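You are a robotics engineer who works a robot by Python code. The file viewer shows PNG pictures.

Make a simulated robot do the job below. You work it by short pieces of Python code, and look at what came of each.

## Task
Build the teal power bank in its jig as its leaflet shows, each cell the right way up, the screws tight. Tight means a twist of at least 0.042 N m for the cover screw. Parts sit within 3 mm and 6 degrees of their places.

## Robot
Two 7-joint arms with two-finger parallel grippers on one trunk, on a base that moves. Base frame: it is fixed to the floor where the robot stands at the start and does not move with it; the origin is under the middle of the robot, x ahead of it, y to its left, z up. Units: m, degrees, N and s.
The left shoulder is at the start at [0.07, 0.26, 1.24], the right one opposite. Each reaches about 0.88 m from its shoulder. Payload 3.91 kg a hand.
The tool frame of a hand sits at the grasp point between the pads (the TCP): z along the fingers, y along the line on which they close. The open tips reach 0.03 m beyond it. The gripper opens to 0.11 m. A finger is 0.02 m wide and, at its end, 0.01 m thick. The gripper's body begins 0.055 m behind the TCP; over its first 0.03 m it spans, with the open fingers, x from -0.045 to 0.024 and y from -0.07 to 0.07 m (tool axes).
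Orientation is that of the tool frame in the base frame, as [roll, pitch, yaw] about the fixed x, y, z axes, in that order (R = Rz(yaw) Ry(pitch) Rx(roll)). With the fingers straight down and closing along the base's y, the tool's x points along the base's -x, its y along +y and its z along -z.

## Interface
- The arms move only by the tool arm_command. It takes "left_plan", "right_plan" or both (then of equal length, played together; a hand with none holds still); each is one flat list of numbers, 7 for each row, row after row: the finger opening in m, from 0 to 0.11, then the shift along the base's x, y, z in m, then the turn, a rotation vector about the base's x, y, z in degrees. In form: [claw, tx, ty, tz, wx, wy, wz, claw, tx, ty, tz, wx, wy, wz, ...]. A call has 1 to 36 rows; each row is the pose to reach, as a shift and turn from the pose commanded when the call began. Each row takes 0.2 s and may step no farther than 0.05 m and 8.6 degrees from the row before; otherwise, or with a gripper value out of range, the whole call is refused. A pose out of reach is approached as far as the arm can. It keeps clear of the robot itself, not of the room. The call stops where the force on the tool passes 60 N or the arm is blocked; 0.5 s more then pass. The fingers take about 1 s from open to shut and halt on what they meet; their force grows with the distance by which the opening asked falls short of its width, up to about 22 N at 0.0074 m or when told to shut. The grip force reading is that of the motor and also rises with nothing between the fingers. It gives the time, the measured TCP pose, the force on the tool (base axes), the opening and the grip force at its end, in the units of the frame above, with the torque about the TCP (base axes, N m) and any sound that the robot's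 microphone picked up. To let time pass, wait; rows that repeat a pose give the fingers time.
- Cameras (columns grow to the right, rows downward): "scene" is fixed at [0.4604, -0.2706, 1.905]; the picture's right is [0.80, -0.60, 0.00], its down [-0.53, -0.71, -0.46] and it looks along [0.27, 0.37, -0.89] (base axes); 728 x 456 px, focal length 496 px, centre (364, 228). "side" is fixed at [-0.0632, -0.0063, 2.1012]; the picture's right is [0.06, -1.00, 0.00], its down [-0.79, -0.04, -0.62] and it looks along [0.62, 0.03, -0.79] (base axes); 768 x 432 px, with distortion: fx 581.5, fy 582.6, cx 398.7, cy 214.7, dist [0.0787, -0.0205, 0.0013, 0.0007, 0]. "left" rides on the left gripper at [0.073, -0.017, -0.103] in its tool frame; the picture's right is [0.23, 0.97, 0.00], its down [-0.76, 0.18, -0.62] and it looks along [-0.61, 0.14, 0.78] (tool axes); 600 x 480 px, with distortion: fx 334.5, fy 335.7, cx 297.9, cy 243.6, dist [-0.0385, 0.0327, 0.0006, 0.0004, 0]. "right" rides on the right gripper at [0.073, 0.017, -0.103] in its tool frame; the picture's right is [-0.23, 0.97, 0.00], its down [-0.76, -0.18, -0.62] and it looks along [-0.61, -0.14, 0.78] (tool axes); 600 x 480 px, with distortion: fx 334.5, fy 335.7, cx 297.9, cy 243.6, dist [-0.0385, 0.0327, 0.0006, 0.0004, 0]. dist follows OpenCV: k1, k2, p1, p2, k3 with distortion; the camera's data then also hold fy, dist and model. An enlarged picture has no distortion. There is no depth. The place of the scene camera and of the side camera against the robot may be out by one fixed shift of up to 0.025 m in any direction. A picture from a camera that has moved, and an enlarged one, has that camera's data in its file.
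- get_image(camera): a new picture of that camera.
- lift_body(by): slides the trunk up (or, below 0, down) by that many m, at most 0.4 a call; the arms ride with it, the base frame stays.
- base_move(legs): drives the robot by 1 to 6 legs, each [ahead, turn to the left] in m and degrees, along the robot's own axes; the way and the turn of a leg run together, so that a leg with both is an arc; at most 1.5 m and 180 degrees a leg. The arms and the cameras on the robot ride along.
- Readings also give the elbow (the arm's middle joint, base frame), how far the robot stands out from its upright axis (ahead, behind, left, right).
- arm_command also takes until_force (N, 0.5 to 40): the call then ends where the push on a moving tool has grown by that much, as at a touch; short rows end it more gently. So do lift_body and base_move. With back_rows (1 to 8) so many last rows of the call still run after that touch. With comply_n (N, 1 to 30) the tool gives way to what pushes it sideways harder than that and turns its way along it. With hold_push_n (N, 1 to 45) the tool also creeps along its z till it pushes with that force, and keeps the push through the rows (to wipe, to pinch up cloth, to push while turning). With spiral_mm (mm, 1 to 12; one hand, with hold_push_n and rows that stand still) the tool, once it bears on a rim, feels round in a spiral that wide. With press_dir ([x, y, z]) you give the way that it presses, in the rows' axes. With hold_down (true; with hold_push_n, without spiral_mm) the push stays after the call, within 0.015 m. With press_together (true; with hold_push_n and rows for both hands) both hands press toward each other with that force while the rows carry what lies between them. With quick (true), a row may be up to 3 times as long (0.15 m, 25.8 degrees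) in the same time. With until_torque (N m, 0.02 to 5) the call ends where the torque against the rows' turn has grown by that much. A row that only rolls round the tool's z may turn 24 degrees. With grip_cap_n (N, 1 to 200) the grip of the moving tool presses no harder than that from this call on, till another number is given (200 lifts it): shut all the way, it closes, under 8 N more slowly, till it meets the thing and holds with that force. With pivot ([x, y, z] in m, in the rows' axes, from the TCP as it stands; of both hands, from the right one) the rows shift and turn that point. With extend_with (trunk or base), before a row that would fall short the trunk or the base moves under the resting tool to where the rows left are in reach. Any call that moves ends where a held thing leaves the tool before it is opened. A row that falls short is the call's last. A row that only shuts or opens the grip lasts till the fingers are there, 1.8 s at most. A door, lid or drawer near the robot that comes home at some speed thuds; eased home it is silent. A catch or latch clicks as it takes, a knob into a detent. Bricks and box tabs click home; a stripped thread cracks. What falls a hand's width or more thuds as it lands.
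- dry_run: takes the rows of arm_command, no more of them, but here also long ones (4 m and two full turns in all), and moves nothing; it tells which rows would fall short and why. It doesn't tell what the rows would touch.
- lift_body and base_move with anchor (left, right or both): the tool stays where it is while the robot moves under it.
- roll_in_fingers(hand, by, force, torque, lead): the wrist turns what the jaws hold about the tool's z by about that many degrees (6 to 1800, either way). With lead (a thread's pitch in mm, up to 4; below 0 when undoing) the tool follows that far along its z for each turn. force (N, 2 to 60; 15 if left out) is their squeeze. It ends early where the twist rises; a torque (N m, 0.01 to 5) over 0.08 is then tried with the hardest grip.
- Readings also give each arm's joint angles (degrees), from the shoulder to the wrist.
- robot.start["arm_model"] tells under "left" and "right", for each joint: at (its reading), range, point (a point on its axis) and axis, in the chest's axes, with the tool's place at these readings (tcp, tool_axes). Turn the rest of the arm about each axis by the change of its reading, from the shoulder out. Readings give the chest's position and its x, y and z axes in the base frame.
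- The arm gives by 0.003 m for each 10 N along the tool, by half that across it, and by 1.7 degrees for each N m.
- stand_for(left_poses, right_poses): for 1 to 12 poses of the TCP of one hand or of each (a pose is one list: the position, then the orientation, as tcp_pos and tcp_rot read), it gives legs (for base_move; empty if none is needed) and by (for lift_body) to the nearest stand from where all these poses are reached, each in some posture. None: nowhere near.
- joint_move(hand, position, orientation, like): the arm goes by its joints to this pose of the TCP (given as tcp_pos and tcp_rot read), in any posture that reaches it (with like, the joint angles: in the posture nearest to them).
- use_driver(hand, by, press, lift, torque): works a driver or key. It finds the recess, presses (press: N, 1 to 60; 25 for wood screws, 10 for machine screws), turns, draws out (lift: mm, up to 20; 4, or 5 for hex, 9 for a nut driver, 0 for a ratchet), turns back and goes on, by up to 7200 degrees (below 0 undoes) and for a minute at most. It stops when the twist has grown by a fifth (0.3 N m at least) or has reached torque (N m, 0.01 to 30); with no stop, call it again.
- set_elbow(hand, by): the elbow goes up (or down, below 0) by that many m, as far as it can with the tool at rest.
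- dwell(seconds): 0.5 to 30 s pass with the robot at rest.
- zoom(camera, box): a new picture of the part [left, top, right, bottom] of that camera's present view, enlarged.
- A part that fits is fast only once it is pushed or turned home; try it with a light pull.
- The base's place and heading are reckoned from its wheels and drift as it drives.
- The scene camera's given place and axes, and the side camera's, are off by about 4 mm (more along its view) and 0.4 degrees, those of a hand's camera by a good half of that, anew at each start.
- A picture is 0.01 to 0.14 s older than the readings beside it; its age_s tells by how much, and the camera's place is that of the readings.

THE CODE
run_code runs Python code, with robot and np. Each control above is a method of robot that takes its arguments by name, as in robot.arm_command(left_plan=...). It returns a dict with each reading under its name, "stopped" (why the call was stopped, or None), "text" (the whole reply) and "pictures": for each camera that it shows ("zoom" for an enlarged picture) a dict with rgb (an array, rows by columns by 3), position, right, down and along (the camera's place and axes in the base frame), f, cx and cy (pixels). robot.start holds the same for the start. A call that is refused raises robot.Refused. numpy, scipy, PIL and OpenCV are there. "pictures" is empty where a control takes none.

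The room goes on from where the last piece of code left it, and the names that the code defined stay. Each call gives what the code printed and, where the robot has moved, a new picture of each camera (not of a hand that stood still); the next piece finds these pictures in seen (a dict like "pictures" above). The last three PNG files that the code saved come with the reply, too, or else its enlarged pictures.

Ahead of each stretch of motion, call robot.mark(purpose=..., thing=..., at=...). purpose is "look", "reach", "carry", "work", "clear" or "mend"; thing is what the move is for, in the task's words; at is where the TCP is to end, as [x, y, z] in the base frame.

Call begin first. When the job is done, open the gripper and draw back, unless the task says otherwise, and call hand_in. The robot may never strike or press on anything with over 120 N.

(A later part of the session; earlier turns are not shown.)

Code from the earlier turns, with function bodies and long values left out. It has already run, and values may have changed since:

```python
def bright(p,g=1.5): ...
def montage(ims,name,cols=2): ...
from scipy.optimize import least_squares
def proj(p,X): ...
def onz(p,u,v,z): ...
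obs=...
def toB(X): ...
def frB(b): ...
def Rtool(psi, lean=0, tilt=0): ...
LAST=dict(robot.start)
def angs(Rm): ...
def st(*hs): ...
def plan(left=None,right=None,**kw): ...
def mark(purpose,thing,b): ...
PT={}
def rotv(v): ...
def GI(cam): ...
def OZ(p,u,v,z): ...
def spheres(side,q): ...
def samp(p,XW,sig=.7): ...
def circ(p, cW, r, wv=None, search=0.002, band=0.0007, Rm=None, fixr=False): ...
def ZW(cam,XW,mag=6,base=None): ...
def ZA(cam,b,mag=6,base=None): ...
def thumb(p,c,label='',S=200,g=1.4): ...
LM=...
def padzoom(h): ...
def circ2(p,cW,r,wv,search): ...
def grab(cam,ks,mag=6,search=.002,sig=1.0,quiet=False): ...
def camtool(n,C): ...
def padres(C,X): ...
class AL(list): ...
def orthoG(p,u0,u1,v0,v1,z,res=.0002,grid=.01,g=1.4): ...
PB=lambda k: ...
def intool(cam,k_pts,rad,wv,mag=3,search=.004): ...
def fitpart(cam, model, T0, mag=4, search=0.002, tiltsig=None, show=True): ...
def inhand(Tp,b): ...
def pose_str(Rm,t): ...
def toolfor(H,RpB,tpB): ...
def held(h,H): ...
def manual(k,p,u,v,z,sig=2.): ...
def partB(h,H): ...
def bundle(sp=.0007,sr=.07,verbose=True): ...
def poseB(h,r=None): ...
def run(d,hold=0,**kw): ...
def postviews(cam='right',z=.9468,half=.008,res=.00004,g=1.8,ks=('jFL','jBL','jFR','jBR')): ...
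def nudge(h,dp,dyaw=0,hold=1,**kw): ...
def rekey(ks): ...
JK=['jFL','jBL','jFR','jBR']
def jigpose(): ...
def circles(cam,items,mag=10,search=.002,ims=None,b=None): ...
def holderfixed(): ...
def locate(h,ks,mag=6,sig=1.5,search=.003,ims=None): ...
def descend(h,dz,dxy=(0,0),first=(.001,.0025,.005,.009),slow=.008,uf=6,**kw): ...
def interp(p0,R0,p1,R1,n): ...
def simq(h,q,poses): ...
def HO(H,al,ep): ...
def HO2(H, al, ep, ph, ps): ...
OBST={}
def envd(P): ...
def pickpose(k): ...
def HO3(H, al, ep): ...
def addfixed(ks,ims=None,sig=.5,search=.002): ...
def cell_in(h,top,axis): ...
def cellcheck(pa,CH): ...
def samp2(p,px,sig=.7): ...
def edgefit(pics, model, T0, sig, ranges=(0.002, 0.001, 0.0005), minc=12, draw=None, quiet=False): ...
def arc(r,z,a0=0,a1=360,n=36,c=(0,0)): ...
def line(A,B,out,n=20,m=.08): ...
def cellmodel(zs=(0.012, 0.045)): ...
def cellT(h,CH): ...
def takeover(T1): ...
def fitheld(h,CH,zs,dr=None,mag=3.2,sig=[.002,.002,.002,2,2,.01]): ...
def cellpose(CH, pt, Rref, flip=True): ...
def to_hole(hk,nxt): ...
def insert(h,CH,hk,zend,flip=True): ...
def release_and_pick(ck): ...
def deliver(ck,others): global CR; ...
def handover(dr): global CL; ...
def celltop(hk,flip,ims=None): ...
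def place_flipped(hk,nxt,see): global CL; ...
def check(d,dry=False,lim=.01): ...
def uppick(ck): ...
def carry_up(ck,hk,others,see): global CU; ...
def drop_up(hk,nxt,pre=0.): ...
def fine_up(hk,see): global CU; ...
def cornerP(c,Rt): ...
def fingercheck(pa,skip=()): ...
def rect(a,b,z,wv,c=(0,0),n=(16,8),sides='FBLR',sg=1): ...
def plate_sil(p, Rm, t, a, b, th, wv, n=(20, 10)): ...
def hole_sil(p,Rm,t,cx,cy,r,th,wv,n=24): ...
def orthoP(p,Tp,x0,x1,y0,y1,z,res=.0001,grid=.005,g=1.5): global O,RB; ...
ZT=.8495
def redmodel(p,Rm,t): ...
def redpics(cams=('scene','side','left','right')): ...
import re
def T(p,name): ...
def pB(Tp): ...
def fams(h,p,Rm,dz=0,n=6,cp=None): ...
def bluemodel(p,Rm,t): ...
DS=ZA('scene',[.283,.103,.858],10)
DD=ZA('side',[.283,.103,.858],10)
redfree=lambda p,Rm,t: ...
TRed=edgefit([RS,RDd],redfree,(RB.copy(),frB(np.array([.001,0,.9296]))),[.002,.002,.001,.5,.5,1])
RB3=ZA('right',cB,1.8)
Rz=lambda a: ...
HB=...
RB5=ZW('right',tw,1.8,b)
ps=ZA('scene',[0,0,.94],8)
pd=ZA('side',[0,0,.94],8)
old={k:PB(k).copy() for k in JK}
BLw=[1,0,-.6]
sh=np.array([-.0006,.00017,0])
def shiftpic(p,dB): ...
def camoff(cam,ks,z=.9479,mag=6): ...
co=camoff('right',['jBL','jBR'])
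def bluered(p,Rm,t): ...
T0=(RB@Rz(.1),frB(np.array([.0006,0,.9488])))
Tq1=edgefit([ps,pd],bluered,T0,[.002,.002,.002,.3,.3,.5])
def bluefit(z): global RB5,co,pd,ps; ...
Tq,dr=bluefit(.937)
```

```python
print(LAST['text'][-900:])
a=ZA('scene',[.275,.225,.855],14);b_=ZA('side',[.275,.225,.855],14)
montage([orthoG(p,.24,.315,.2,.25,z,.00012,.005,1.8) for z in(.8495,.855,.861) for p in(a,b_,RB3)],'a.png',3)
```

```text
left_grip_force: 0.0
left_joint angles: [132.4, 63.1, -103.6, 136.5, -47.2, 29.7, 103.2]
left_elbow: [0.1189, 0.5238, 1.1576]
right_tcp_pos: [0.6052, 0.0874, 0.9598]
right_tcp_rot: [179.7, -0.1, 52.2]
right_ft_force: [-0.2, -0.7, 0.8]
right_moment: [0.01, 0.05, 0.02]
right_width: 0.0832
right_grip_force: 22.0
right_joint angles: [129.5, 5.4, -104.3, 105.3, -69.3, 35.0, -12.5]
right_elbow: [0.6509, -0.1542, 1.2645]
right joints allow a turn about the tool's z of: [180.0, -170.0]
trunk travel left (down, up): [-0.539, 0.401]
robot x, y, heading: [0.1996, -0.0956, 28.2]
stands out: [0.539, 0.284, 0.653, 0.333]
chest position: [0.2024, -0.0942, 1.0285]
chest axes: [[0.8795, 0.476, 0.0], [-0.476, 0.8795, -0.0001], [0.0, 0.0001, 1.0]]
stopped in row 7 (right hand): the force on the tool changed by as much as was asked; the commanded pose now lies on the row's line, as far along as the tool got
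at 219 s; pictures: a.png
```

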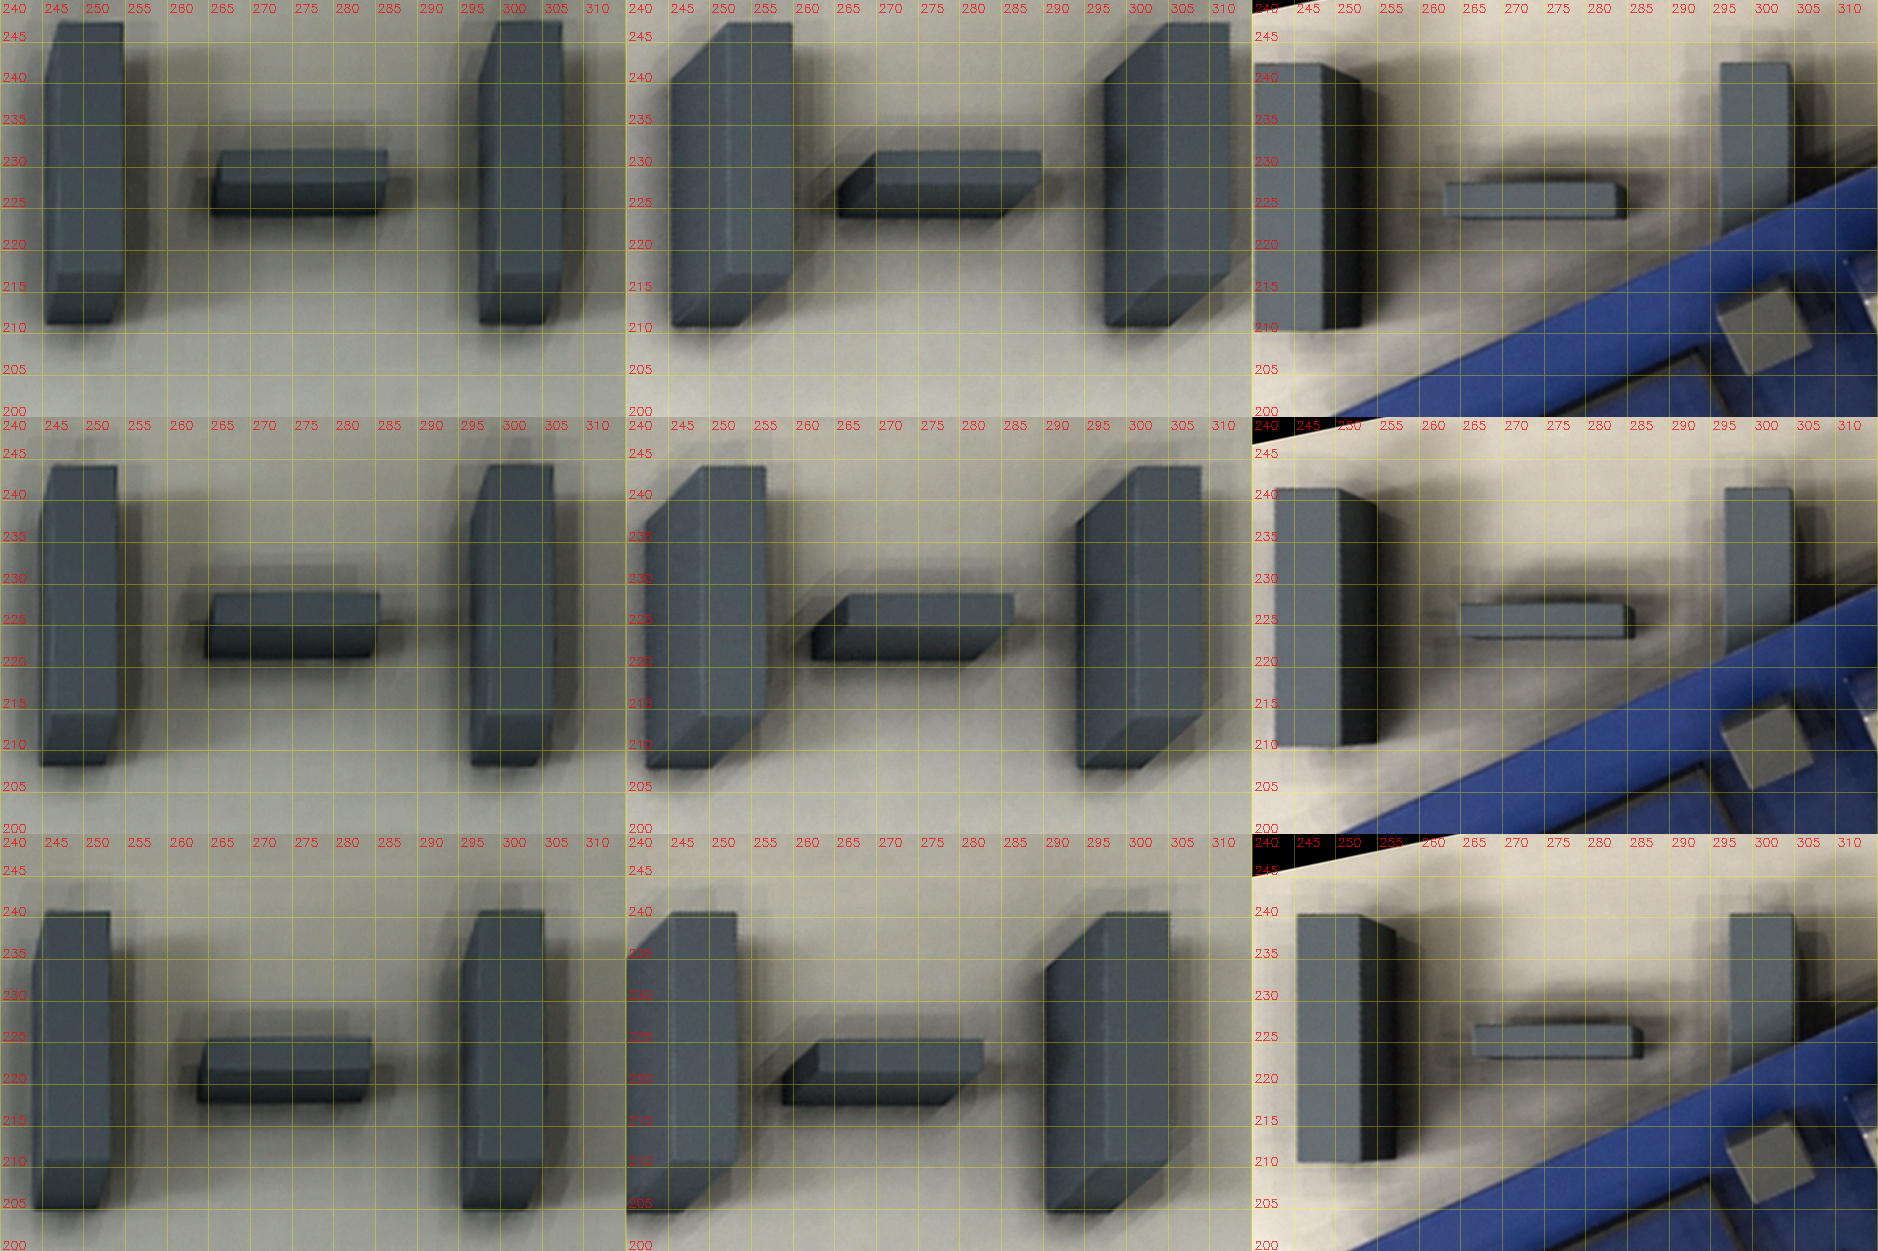

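```python
p,Rm=poseB('right')
mark('clear','blue board',p+[0,0,.024])
r=run({'right':[(p+[0,0,.0004],Rm,.091)]},hold=1)
def blueh():
    ps=ZA('scene',[0,0,.94],8);pd=ZA('side',[0,0,.94],8);pl=ZA('left',[-.03,0,.935],8);pr=ZA('right',[0,0,.936],1.8)
    return ps,pd,pl,pr
P1=blueh()
st('right')
co=camoff('right',['jBL','jBR']);T0=(RB@Rz(.2),frB(np.array([0,-.0007,.9358])))
print('all',pB(edgefit([P1[0],P1[1],shiftpic(P1[3],co)],bluered,T0,[.002,.002,.002,.5,.5,.5])))
print('fixed',pB(edgefit(P1[:2],bluered,T0,[.002,.002,.002,.3,.3,.5])))
montage([bright(P1[2],1.8),bright(P1[1],1.5)],'a.png',2)
```

```text
right tcp [ -0.8   0.7 960. ] tip [ -0.7   0.7 930. ] psi/lean/tilt [90.18 -0.1  -0.3 ] w 0.0908 g 0.1 F [0.4, -0.1, 0.1] M [0.02, -0.01, -0.01] 
   q [129.5, 5.4, -104.3, 105.3, -69.2, 35.0, -12.5] clr 0.065 jFL:body
   t 220.1 stopped None chest [-0.207 -0.39   1.028]
camoff right [[-1.03, 0.48, 0.2]]
edgefit n 98 inl 0.60 dz [ 0.01 -0.08  0.04  0.6  -0.28 -0.  ] +- [0.09 0.04 0.14 0.41 0.17 0.1 ]
all [  0.01  -0.78 935.84] rpy [ 0.6  -0.28  0.2 ]
edgefit n 51 inl 0.86 dz [-0.03 -0.11 -0.03 -0.   -0.    0.11] +- [0.1  0.14 0.38 0.3  0.28 0.15]
fixed [ -0.03  -0.81 935.77] rpy [-0.   -0.    0.31]
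at 220 s; pictures: scene, right, side, a.png
```

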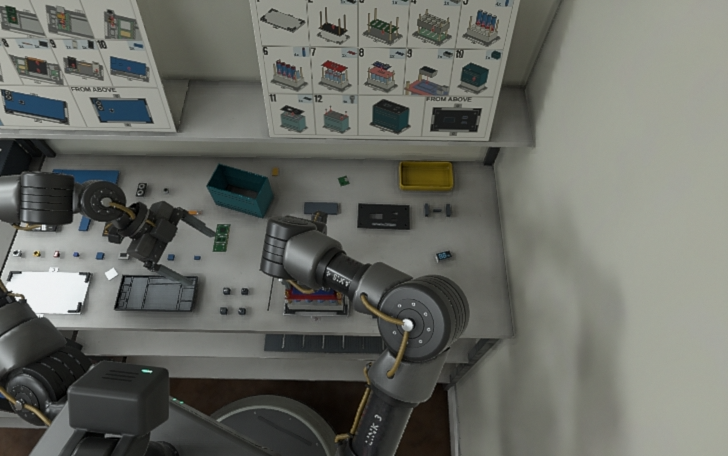

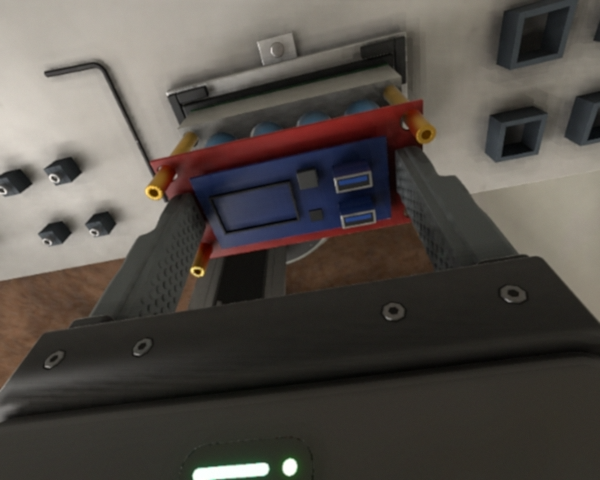

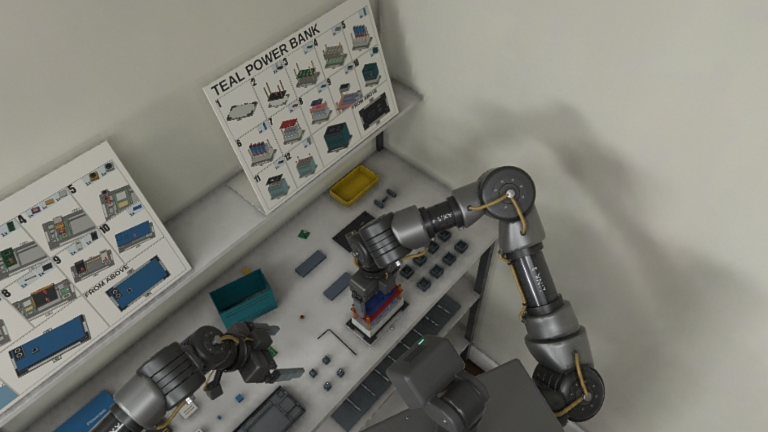

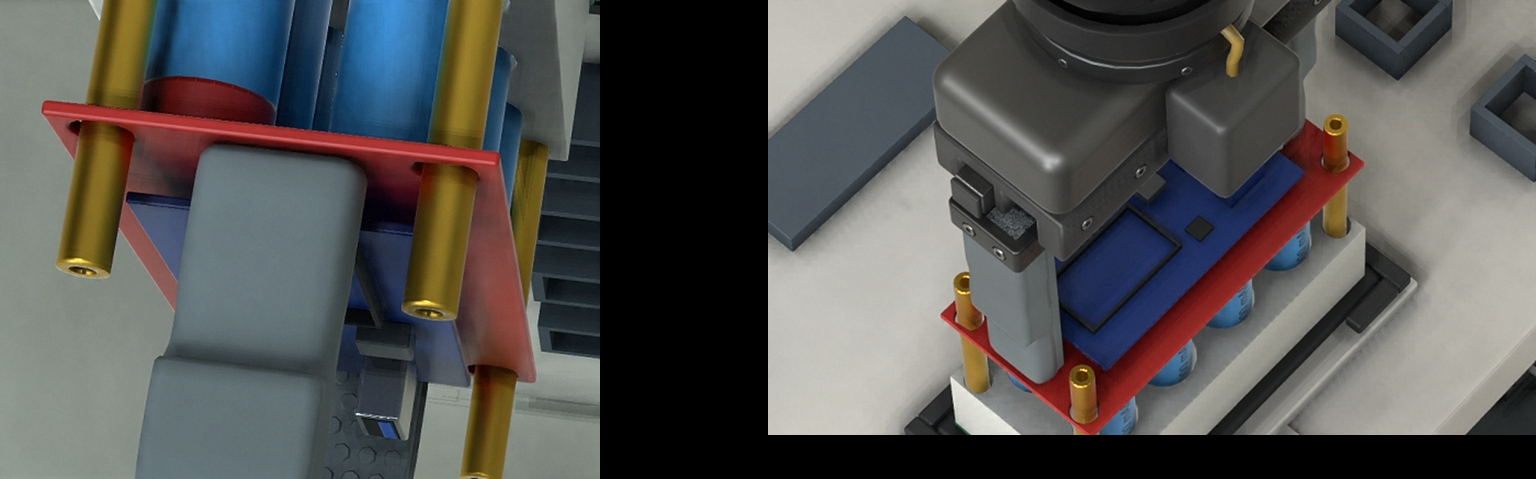

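```python
p,Rm=poseB('right');Rp=Rtool(90.2,0)
top=np.array([-.007,-.0008,.9835])
mark('work','blue board',[-.007,-.0008,.969])
rows_=[(p+[0,0,.008],Rm,.091),(p+[0,0,.021],Rp,.091),(top+[.004,0,0],Rp,.07),(top+[.002,0,0],Rp,.05),(top,Rp,.03),(top,Rp,.012),(top-[0,0,.002],Rp,.002),(top-[0,0,.006],Rp,.002),(top-[0,0,.010],Rp,.002)]
r=run({'right':rows_});st('right')
P2=blueh()
r=descend('right',.009,first=(.002,.004,.0055,.007,.008),uf=14);st('right')
print([l for l in r['text'].split('\n') if not re.match(r'(left|right)_|chest|stands|robot x|trunk',l)])
P3=blueh()
montage([bright(P2[2],1.8),bright(P3[2],1.8),bright(P3[1],1.5),bright(P3[3],1.3)],'a.png',2)
```

```text
right tcp [ -6.8  -0.6 973.7] tip [ -6.7  -0.6 943.7] psi/lean/tilt [90.28 -0.1  -0.2 ] w 0.0 g 16.2 F [-1.0, -0.1, 0.2] M [-0.01, -0.01, -0.01] 
   q [130.8, 5.0, -103.2, 104.2, -70.2, 36.8, -12.9] clr 0.079 jFL:body
   t 222.5 stopped None chest [-0.207 -0.39   1.028]
   >> heard: snap
right tcp [ -6.6  -0.6 966. ] tip [ -6.5  -0.5 936. ] psi/lean/tilt [90.18 -0.3  -0.2 ] w 0.0 g 16.3 F [1.4, -0.5, 5.2] M [0.02, -0.1, 0.02] 
   q [130.0, 5.0, -103.2, 104.9, -69.9, 35.7, -12.2] clr 0.072 jFL:body
   t 223.8 stopped None chest [-0.207 -0.39   1.029]
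['time: 223.8', "right joints allow a turn about the tool's z of: [180.0, -170.0]", 'heard: snap']
at 224 s; pictures: scene, right, side, a.png
```

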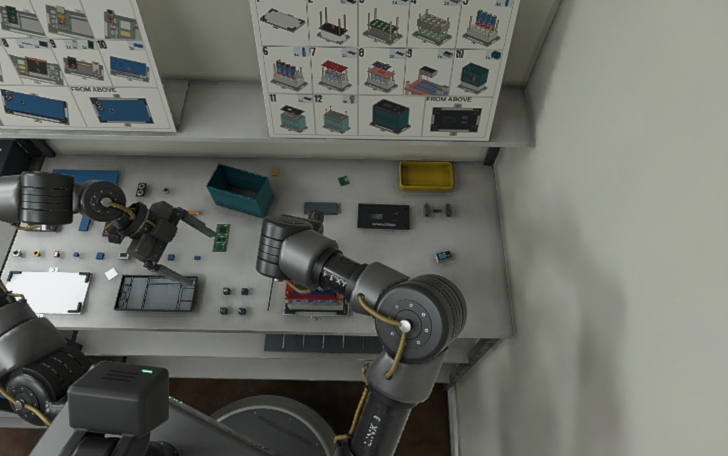

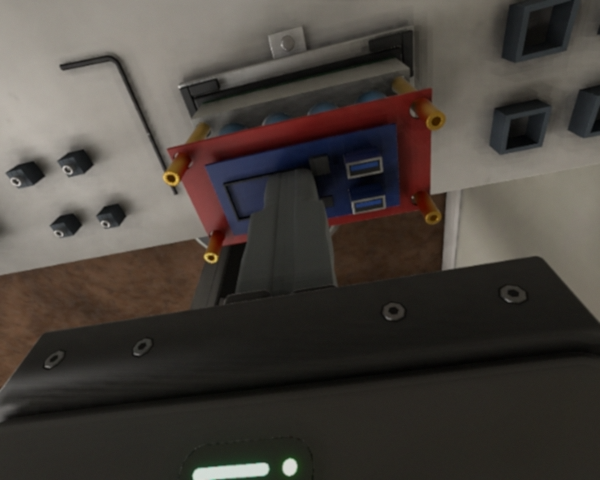

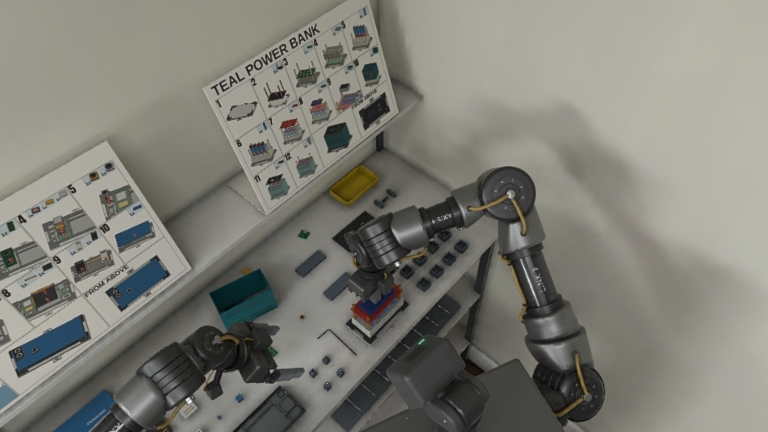

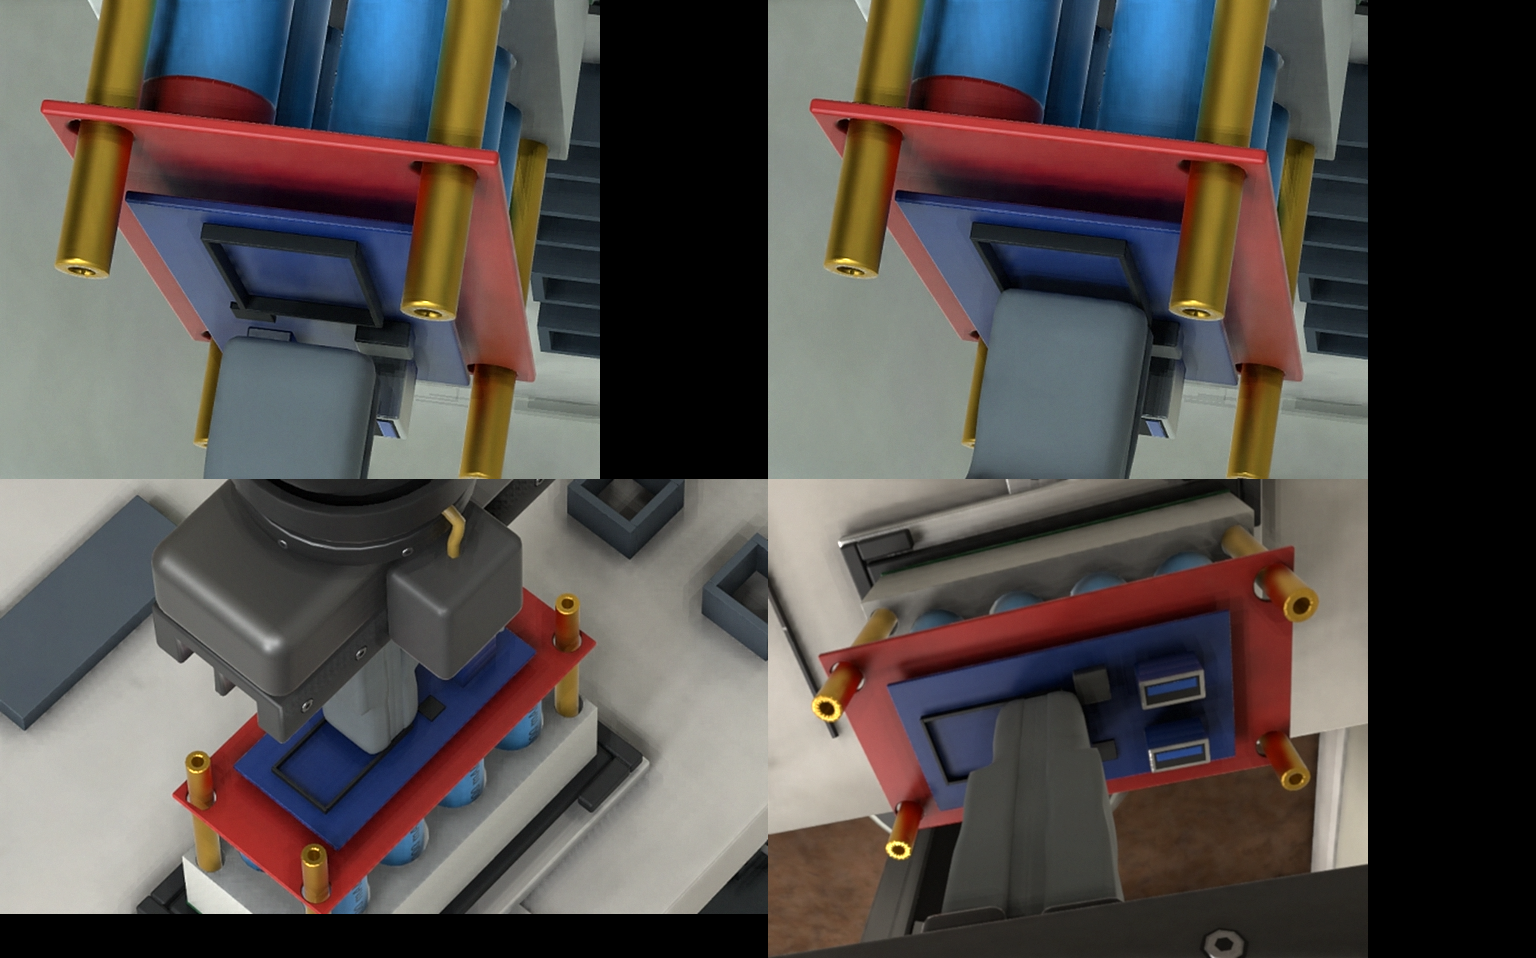

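```python
def dispmodel(p,Rm,t): return rect(.0167,.0087,0,[1,1,1],n=(12,8))
TD0=(RB@Rz(15.4),frB(np.array([.28375,.1052,.8605])))
TD=edgefit([DS,DD],dispmodel,TD0,[.001,.001,.001,.1,.1,2],ranges=(.001,.0005));print(pB(TD))
cD=toB(TD[1]);RD=Rtool(105.4,0);gD=np.array([cD[0],cD[1],ZT+.0058+.03])
p,Rm=poseB('right')
d=plan(right=[(p+[0,0,.03],Rm,.02,.02),(np.array([.09,.03,.995]),Rtool(95,0),.05),(gD+[-.03,-.01,.06],RD,.05),(gD+[0,0,.022],RD,.05,.025)])
check(d,dry=False,lim=.015);fingercheck(d['right'])
```

```text
edgefit n 80 inl 0.70 dz [-0.13 -0.08  0.33  0.02 -0.01  0.34] +- [0.1  0.08 0.2  0.1  0.1  0.25]
[283.64 105.09 860.83] rpy [ 0.02 -0.01 15.74]
sim right 13 rows, worst (0.046, 'shelf:cam', 9) end q [ 121.   12. -139.   64.  -65.   44.  -79.] unreached []
arms (0.187, 'body', 'body', 1)
finger clearance (0.012, 'red', 0)
at 224 s; pictures: none, as the robot has not moved
```

```python
mark('reach','display',gD)
r=run(d,hold=1);st('right')
b=GI('right');RD2=ZA('right',cD,3.5,b)
TD2=edgefit([RD2],dispmodel,TD,[.002,.002,.0002,.1,.1,2],ranges=(.002,.001,.0005));print(pB(TD2))
montage([bright(RD2,1.4),orthoG(RD2,.258,.308,.083,.123,.8606,.00008,.005,1.4)],'a.png',2)
# the free assembly
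ps=ZA('scene',[0,0,.94],8);pd=ZA('side',[0,0,.94],8)
TBl=edgefit([ps,pd],bluered,(RB@Rz(.2),frB(np.array([0,-.0007,.9353]))),[.002,.002,.002,.3,.3,.5]);print('blue',pB(TBl))
TRed=edgefit([ps,pd],redfree,TRed,[.002,.002,.001,.3,.3,.5]);print('red',pB(TRed))
ps2=ZA('scene',[-.018,0,.937],12);pd2=ZA('side',[-.018,0,.937],12)
montage([orthoG(p,-.04,.004,-.014,.013,z,.00005,.002,2.2) for z in(.9353,.9373) for p in(ps2,pd2)],'b.png',2)
```

```text
right tcp [284.1 105.  905.7] tip [284.  104.9 875.7] psi/lean/tilt [105.28   0.2    0.2 ] w 0.0505 g 0.1 F [0.8, -0.2, -1.0] M [-0.01, 0.01, 0.02] 
   q [119.7, 12.1, -135.8, 62.6, -68.7, 43.3, -82.1] clr 0.064 shelf:j6
   t 226.9 stopped None chest [-0.208 -0.391  1.028]
edgefit n 40 inl 0.90 dz [-0.4   0.94  0.15 -0.03  0.01  0.02] +- [0.04 0.08 0.16 0.1  0.1  0.2 ]
[283.01 105.89 860.98] rpy [-0.01 -0.01 15.76]
edgefit n 119 inl 0.74 dz [-0.06  0.09 -0.12 -0.63  0.18  0.16] +- [0.05 0.08 0.19 0.2  0.21 0.11]
blue [ -0.06  -0.61 935.18] rpy [-0.63  0.18  0.36]
edgefit n 116 inl 0.95 dz [-0.14 -0.18 -0.05 -0.05 -0.01  0.04] +- [0.05 0.07 0.17 0.14 0.13 0.07]
red [ -0.11  -0.75 929.74] rpy [-0.58  0.21  0.33]
at 227 s; pictures: scene, right, side, a.png, b.png
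```

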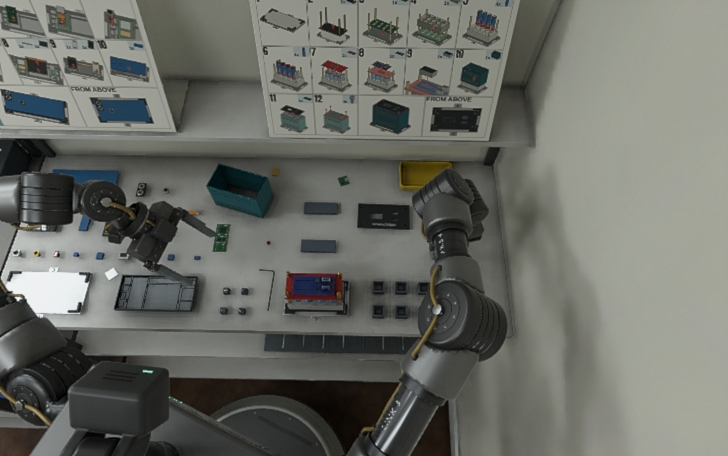

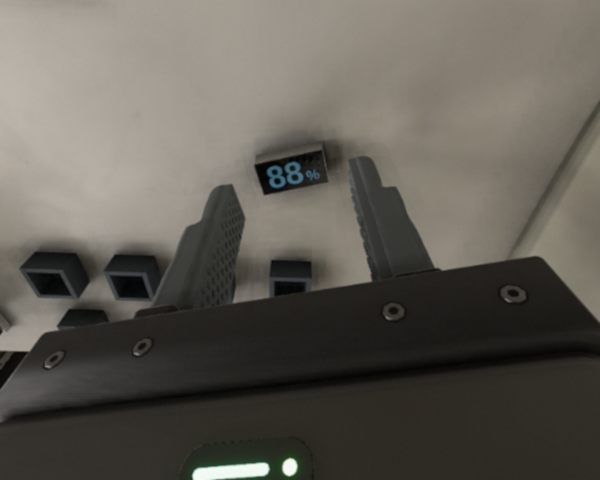

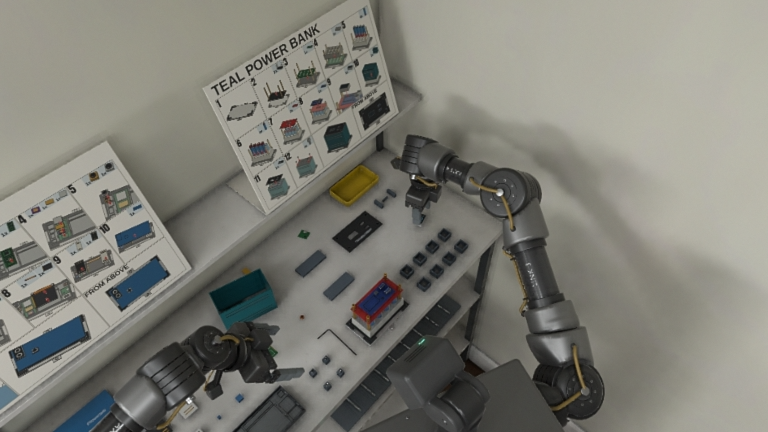

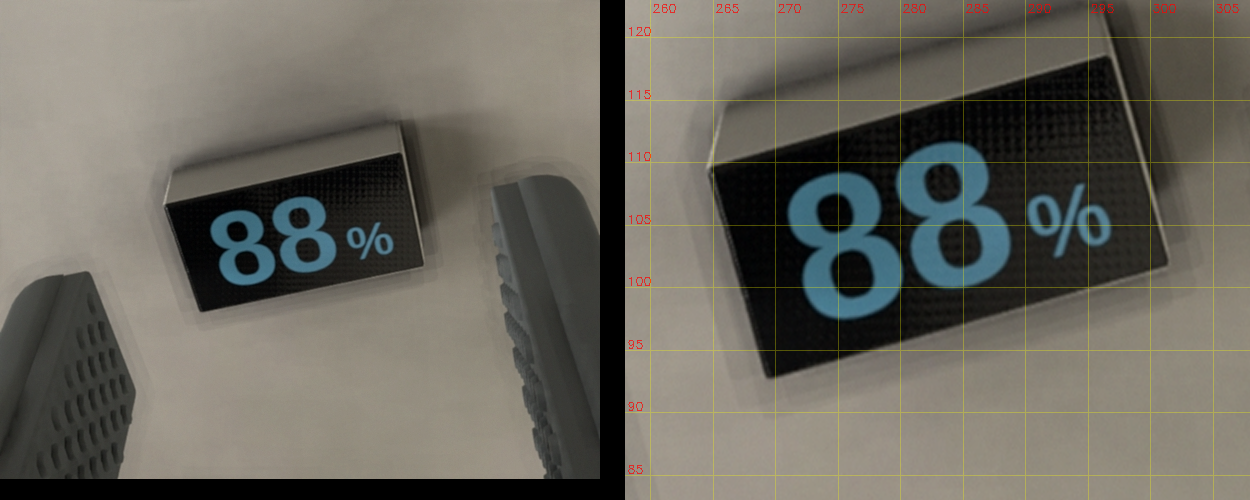

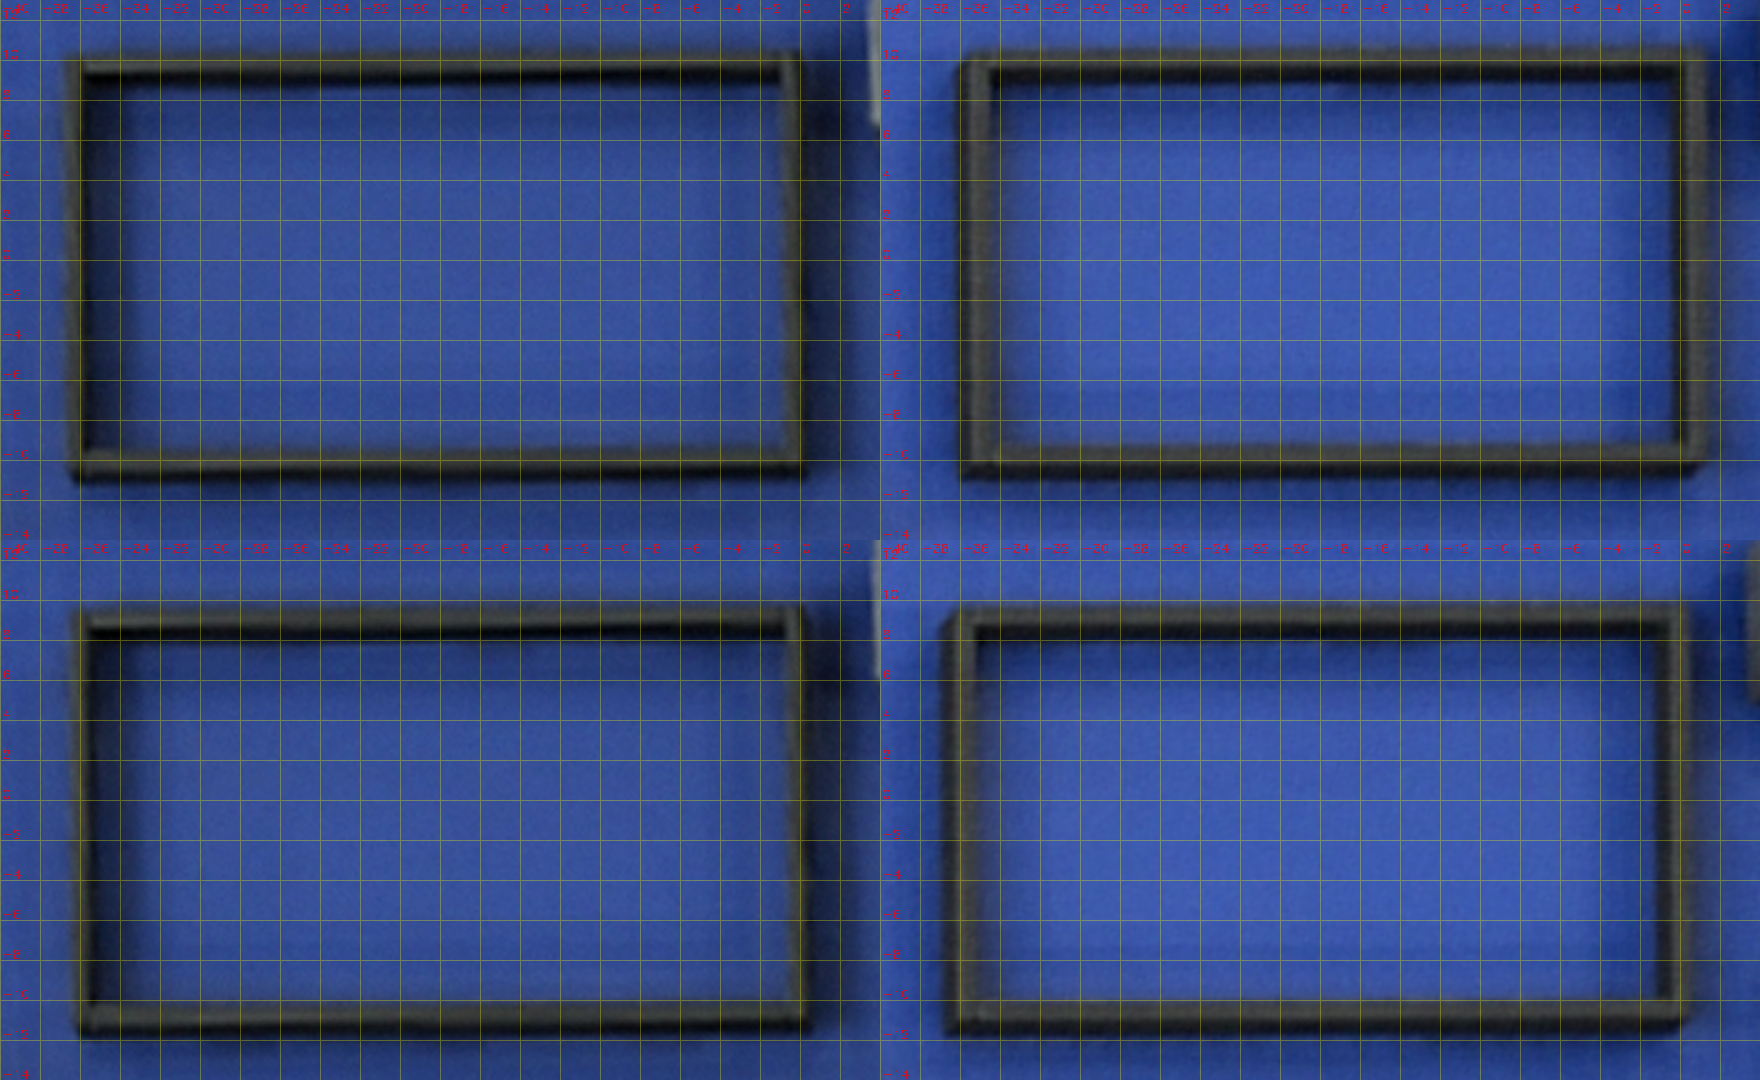

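```python
gD=np.array([.2831,.1057,ZT+.0056+.03]);RD=Rtool(105.6,0)
r=run({'right':[(gD+[0,0,z],RD,w) for z,w in((.014,.048),(.006,.045),(.002,.042),(0,.042),(0,.037),(0,.022))]},hold=2);st('right')
b=GI('right');RD3=ZA('right',cD,3.5,b)
TD3=edgefit([RD3],dispmodel,TD2,[.002,.002,.001,.3,.3,2],ranges=(.002,.001,.0005));print(pB(TD3))
HD=inhand(TD3,b);print(np.round(HD[1]*1e3,2),np.round(HD[0],3))
montage([bright(RD3,1.4),bright(ZA('side',cD,10),1.5)],'a.png',2)
```

```text
right tcp [283.  105.2 886.2] tip [283.  105.3 856.2] psi/lean/tilt [105.58  -0.3   -0.  ] w 0.0331 g 21.6 F [-0.1, -1.0, 0.1] M [0.04, -0.02, 0.04] 
   q [118.0, 13.3, -134.3, 64.7, -67.1, 40.0, -80.2] clr 0.069 shelf:j6
   t 229.3 stopped None chest [-0.207 -0.391  1.028]
edgefit n 15 inl 0.53 dz [-0.79  0.96 -0.14  0.01  0.    0.18] +- [0.07 0.22 0.37 0.3  0.29 0.46]
[281.99 106.6  860.84] rpy [-0.   -0.   15.94]
[ 1.89 -0.47 26.27] [[ 0.006  1.     0.006]
 [ 1.    -0.006 -0.   ]
 [-0.     0.006 -1.   ]]
at 229 s; pictures: scene, right, side, a.png
```

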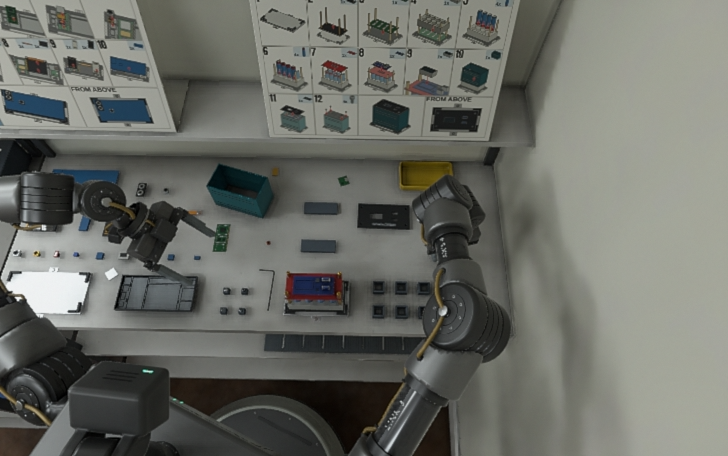

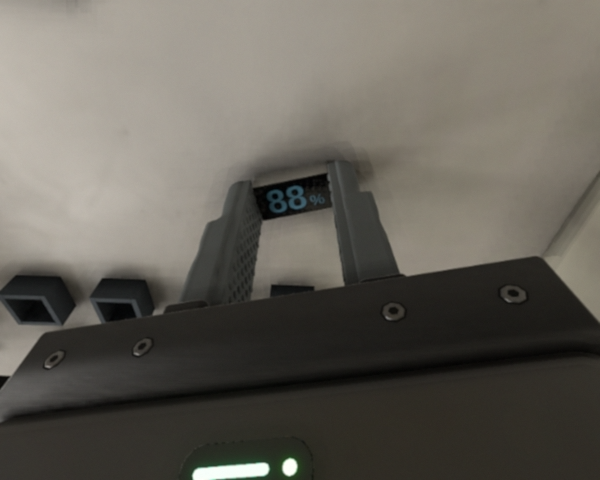

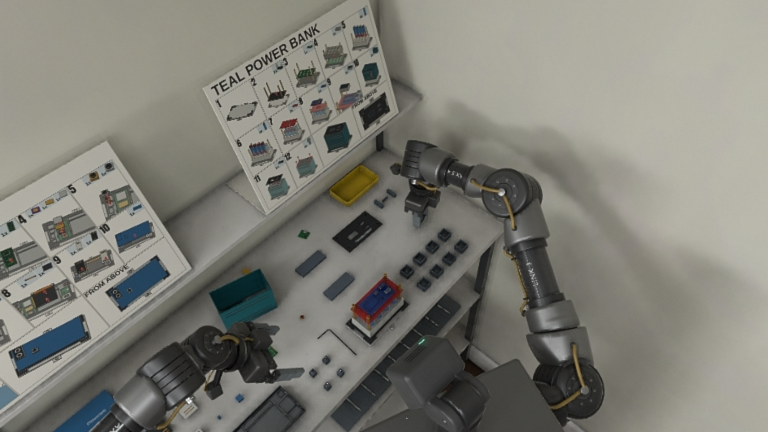

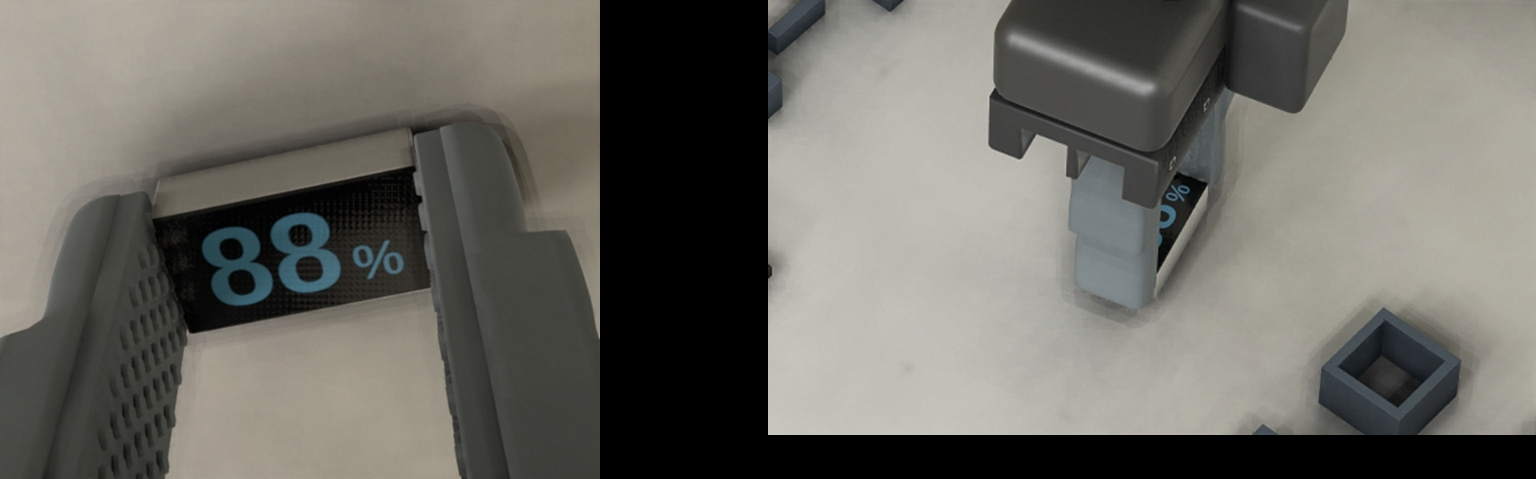

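```python
from scipy.ndimage import gaussian_filter
gx,gy=np.meshgrid(np.arange(-.0125,.0145,.0001),np.arange(-.0072,.0072,.0001));GX=np.stack([gx.ravel(),gy.ravel(),0*gx.ravel()],1)
def txt(p,Tp,s=2):
    c=samp2(p,proj(p,Tp[1]+GX@Tp[0].T)[:,None])[:,0].reshape(*gx.shape,3).astype(float);v=c[...,2]-c[...,0]
    v=np.clip(v/np.percentile(v,90),0,1);return gaussian_filter(v,s)
TPL=lambda s:txt(RD2,TD2,s)
def txtfit(p,T0,sig=(.002,.002,.002,1,1,2)):
    S=np.r_[sig[:3],np.radians(sig[3:])];z=np.zeros(6);pose=lambda z:(T0[0]@rotv(z[3:]),T0[1]+T0[0]@z[:3])
    for s in(8,2):
        tp=TPL(s);so=least_squares(lambda y:np.r_[(txt(p,pose(y*S),s)-tp).ravel()[::3]*.8,y],z/S,diff_step=None,jac='3-point',x_scale=1,loss='soft_l1',f_scale=.3,max_nfev=30);z=so.x*S
    print('txtfit',np.round(z*([1e3]*3+[57.3]*3),2),'rms',np.sqrt(np.mean(so.fun[:-6]**2)).round(3));return pose(z)
TD3=txtfit(RD3,TD2);print(pB(TD3));HD=inhand(TD3,b);print(np.round(HD[1]*1e3,2),np.round(HD[0],3))
print('side',pB(txtfit(DD,TD,(.002,.002,.0001,.1,.1,2))),'scene',pB(txtfit(DS,TD,(.002,.002,.0001,.1,.1,2))))
montage([orthoP(RD3,TD3,-.022,.022,-.013,.016,0,.00005,.002,1.6),orthoP(RD2,TD2,-.022,.022,-.013,.016,0,.00005,.002,1.6)],'a.png',2)
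```

```text
txtfit [-0.2  -1.62  1.87 -1.59 -0.58  0.05] rms 0.047
[283.26 104.28 862.85] rpy [-1.6  -0.59 15.82]
[-0.67  0.13 24.25] [[ 0.004  0.999  0.034]
 [ 1.    -0.003 -0.011]
 [-0.01   0.034 -0.999]]
txtfit [ 0.22  0.16  0.04 -0.    0.    0.21] rms 0.069
txtfit [ 0.17  0.35  0.    0.   -0.   -0.11] rms 0.052
side [283.81 105.3  860.87] rpy [ 0.02 -0.01 15.95] scene [283.71 105.47 860.84] rpy [ 0.02 -0.01 15.64]
at 229 s; pictures: a.png
```

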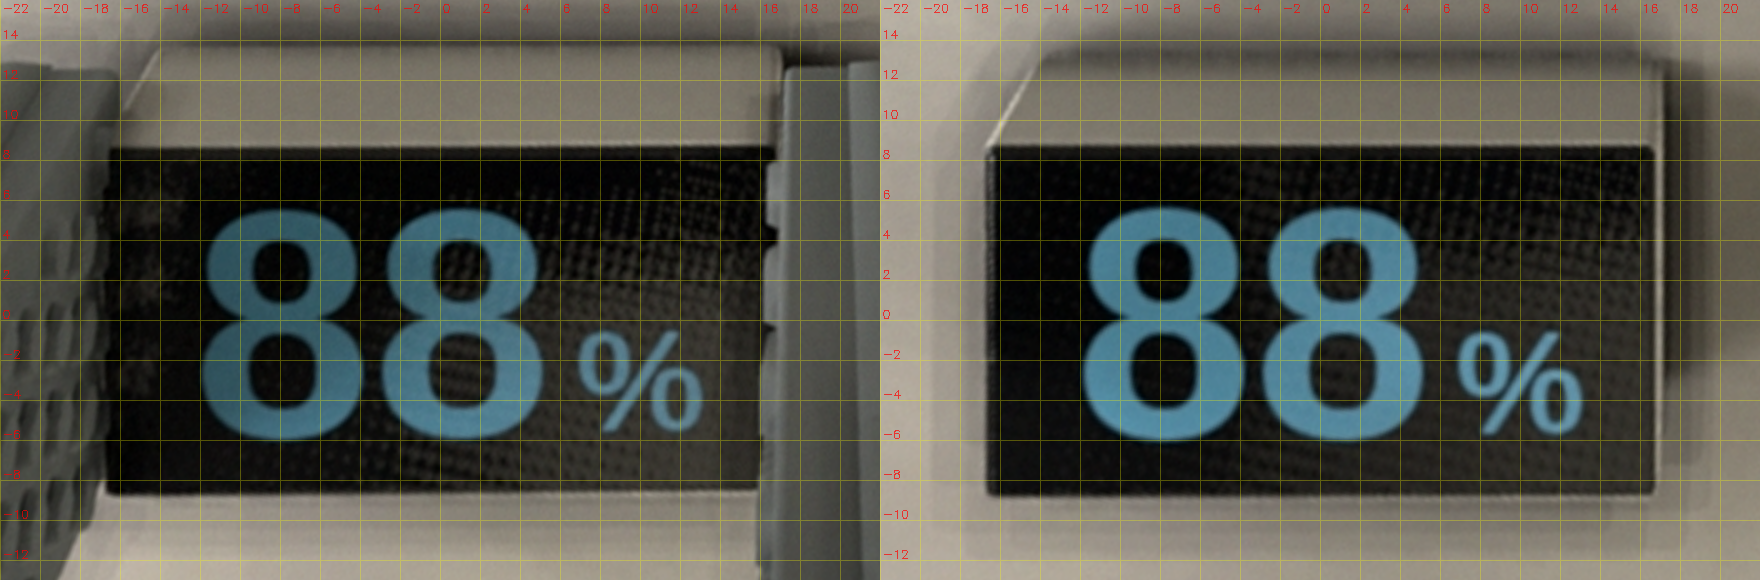

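```python
OBST.pop('disp',None);OBST['blue']=(np.array([-.042,-.021,.93]),np.array([.042,.02,.9375]));OBST['usb']=(np.array([.019,-.013,.93]),np.array([.034,.012,.947]))
HD=(np.array([[0,1,0],[1,0,0],[0,0,-1.]])@Rz(.2),np.array([-.0008,0,.0253]))
FR=np.array([-.018,-.00067])
pt,Rt=toolfor(HD,Rz(.3),[*FR,.9518]);print(pt,angs(Rt))
p,Rm=poseB('right')
d=plan(right=[(p+[0,0,.04],Rm,.022,.025),(np.array([.17,.06,.995]),Rtool(99,0),.022),(pt+[.04,.008,.028],Rt,.022),(pt+[0,0,.016],Rt,.022,.03),(pt,Rt,.022,.012)])
check(d,dry=False);fingercheck(d['right'])
mark('carry','display',pt-[0,0,.0055])
r=run(d,hold=1);st('right')
pl=ZA('left',[-.03,0,.94],10);pd=ZA('side',[-.018,0,.94],14);ps=ZA('scene',[-.018,0,.94],14);b=GI('right');pr=ZA('right',[-.018,0,.945],3,b)
montage([bright(x,1.7) for x in(pl,pr,pd,ps)],'a.png',2)
```

```text
[-0.018   0.0001  0.9771] [90.1 -0.   0. ]
sim right 14 rows, worst (0.046, 'shelf:cam', 3) end q [128.   4. -98. 103. -75.  36. -13.] unreached []
arms (0.176, 'body', 'body', 11)
finger clearance (0.007, 'blue', 13)
right tcp [-19.   -0.3 976. ] tip [-19.1  -0.4 946. ] psi/lean/tilt [90.08  0.1   0.1 ] w 0.0331 g 22.0 F [-0.2, -0.3, 0.4] M [0.01, 0.0, 0.01] 
   q [132.8, 3.2, -105.6, 103.6, -66.1, 38.5, -10.9] clr 0.082 usb:body
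   t 232.6 stopped None chest [-0.207 -0.39   1.03 ]
at 233 s; pictures: scene, right, side, a.png
```

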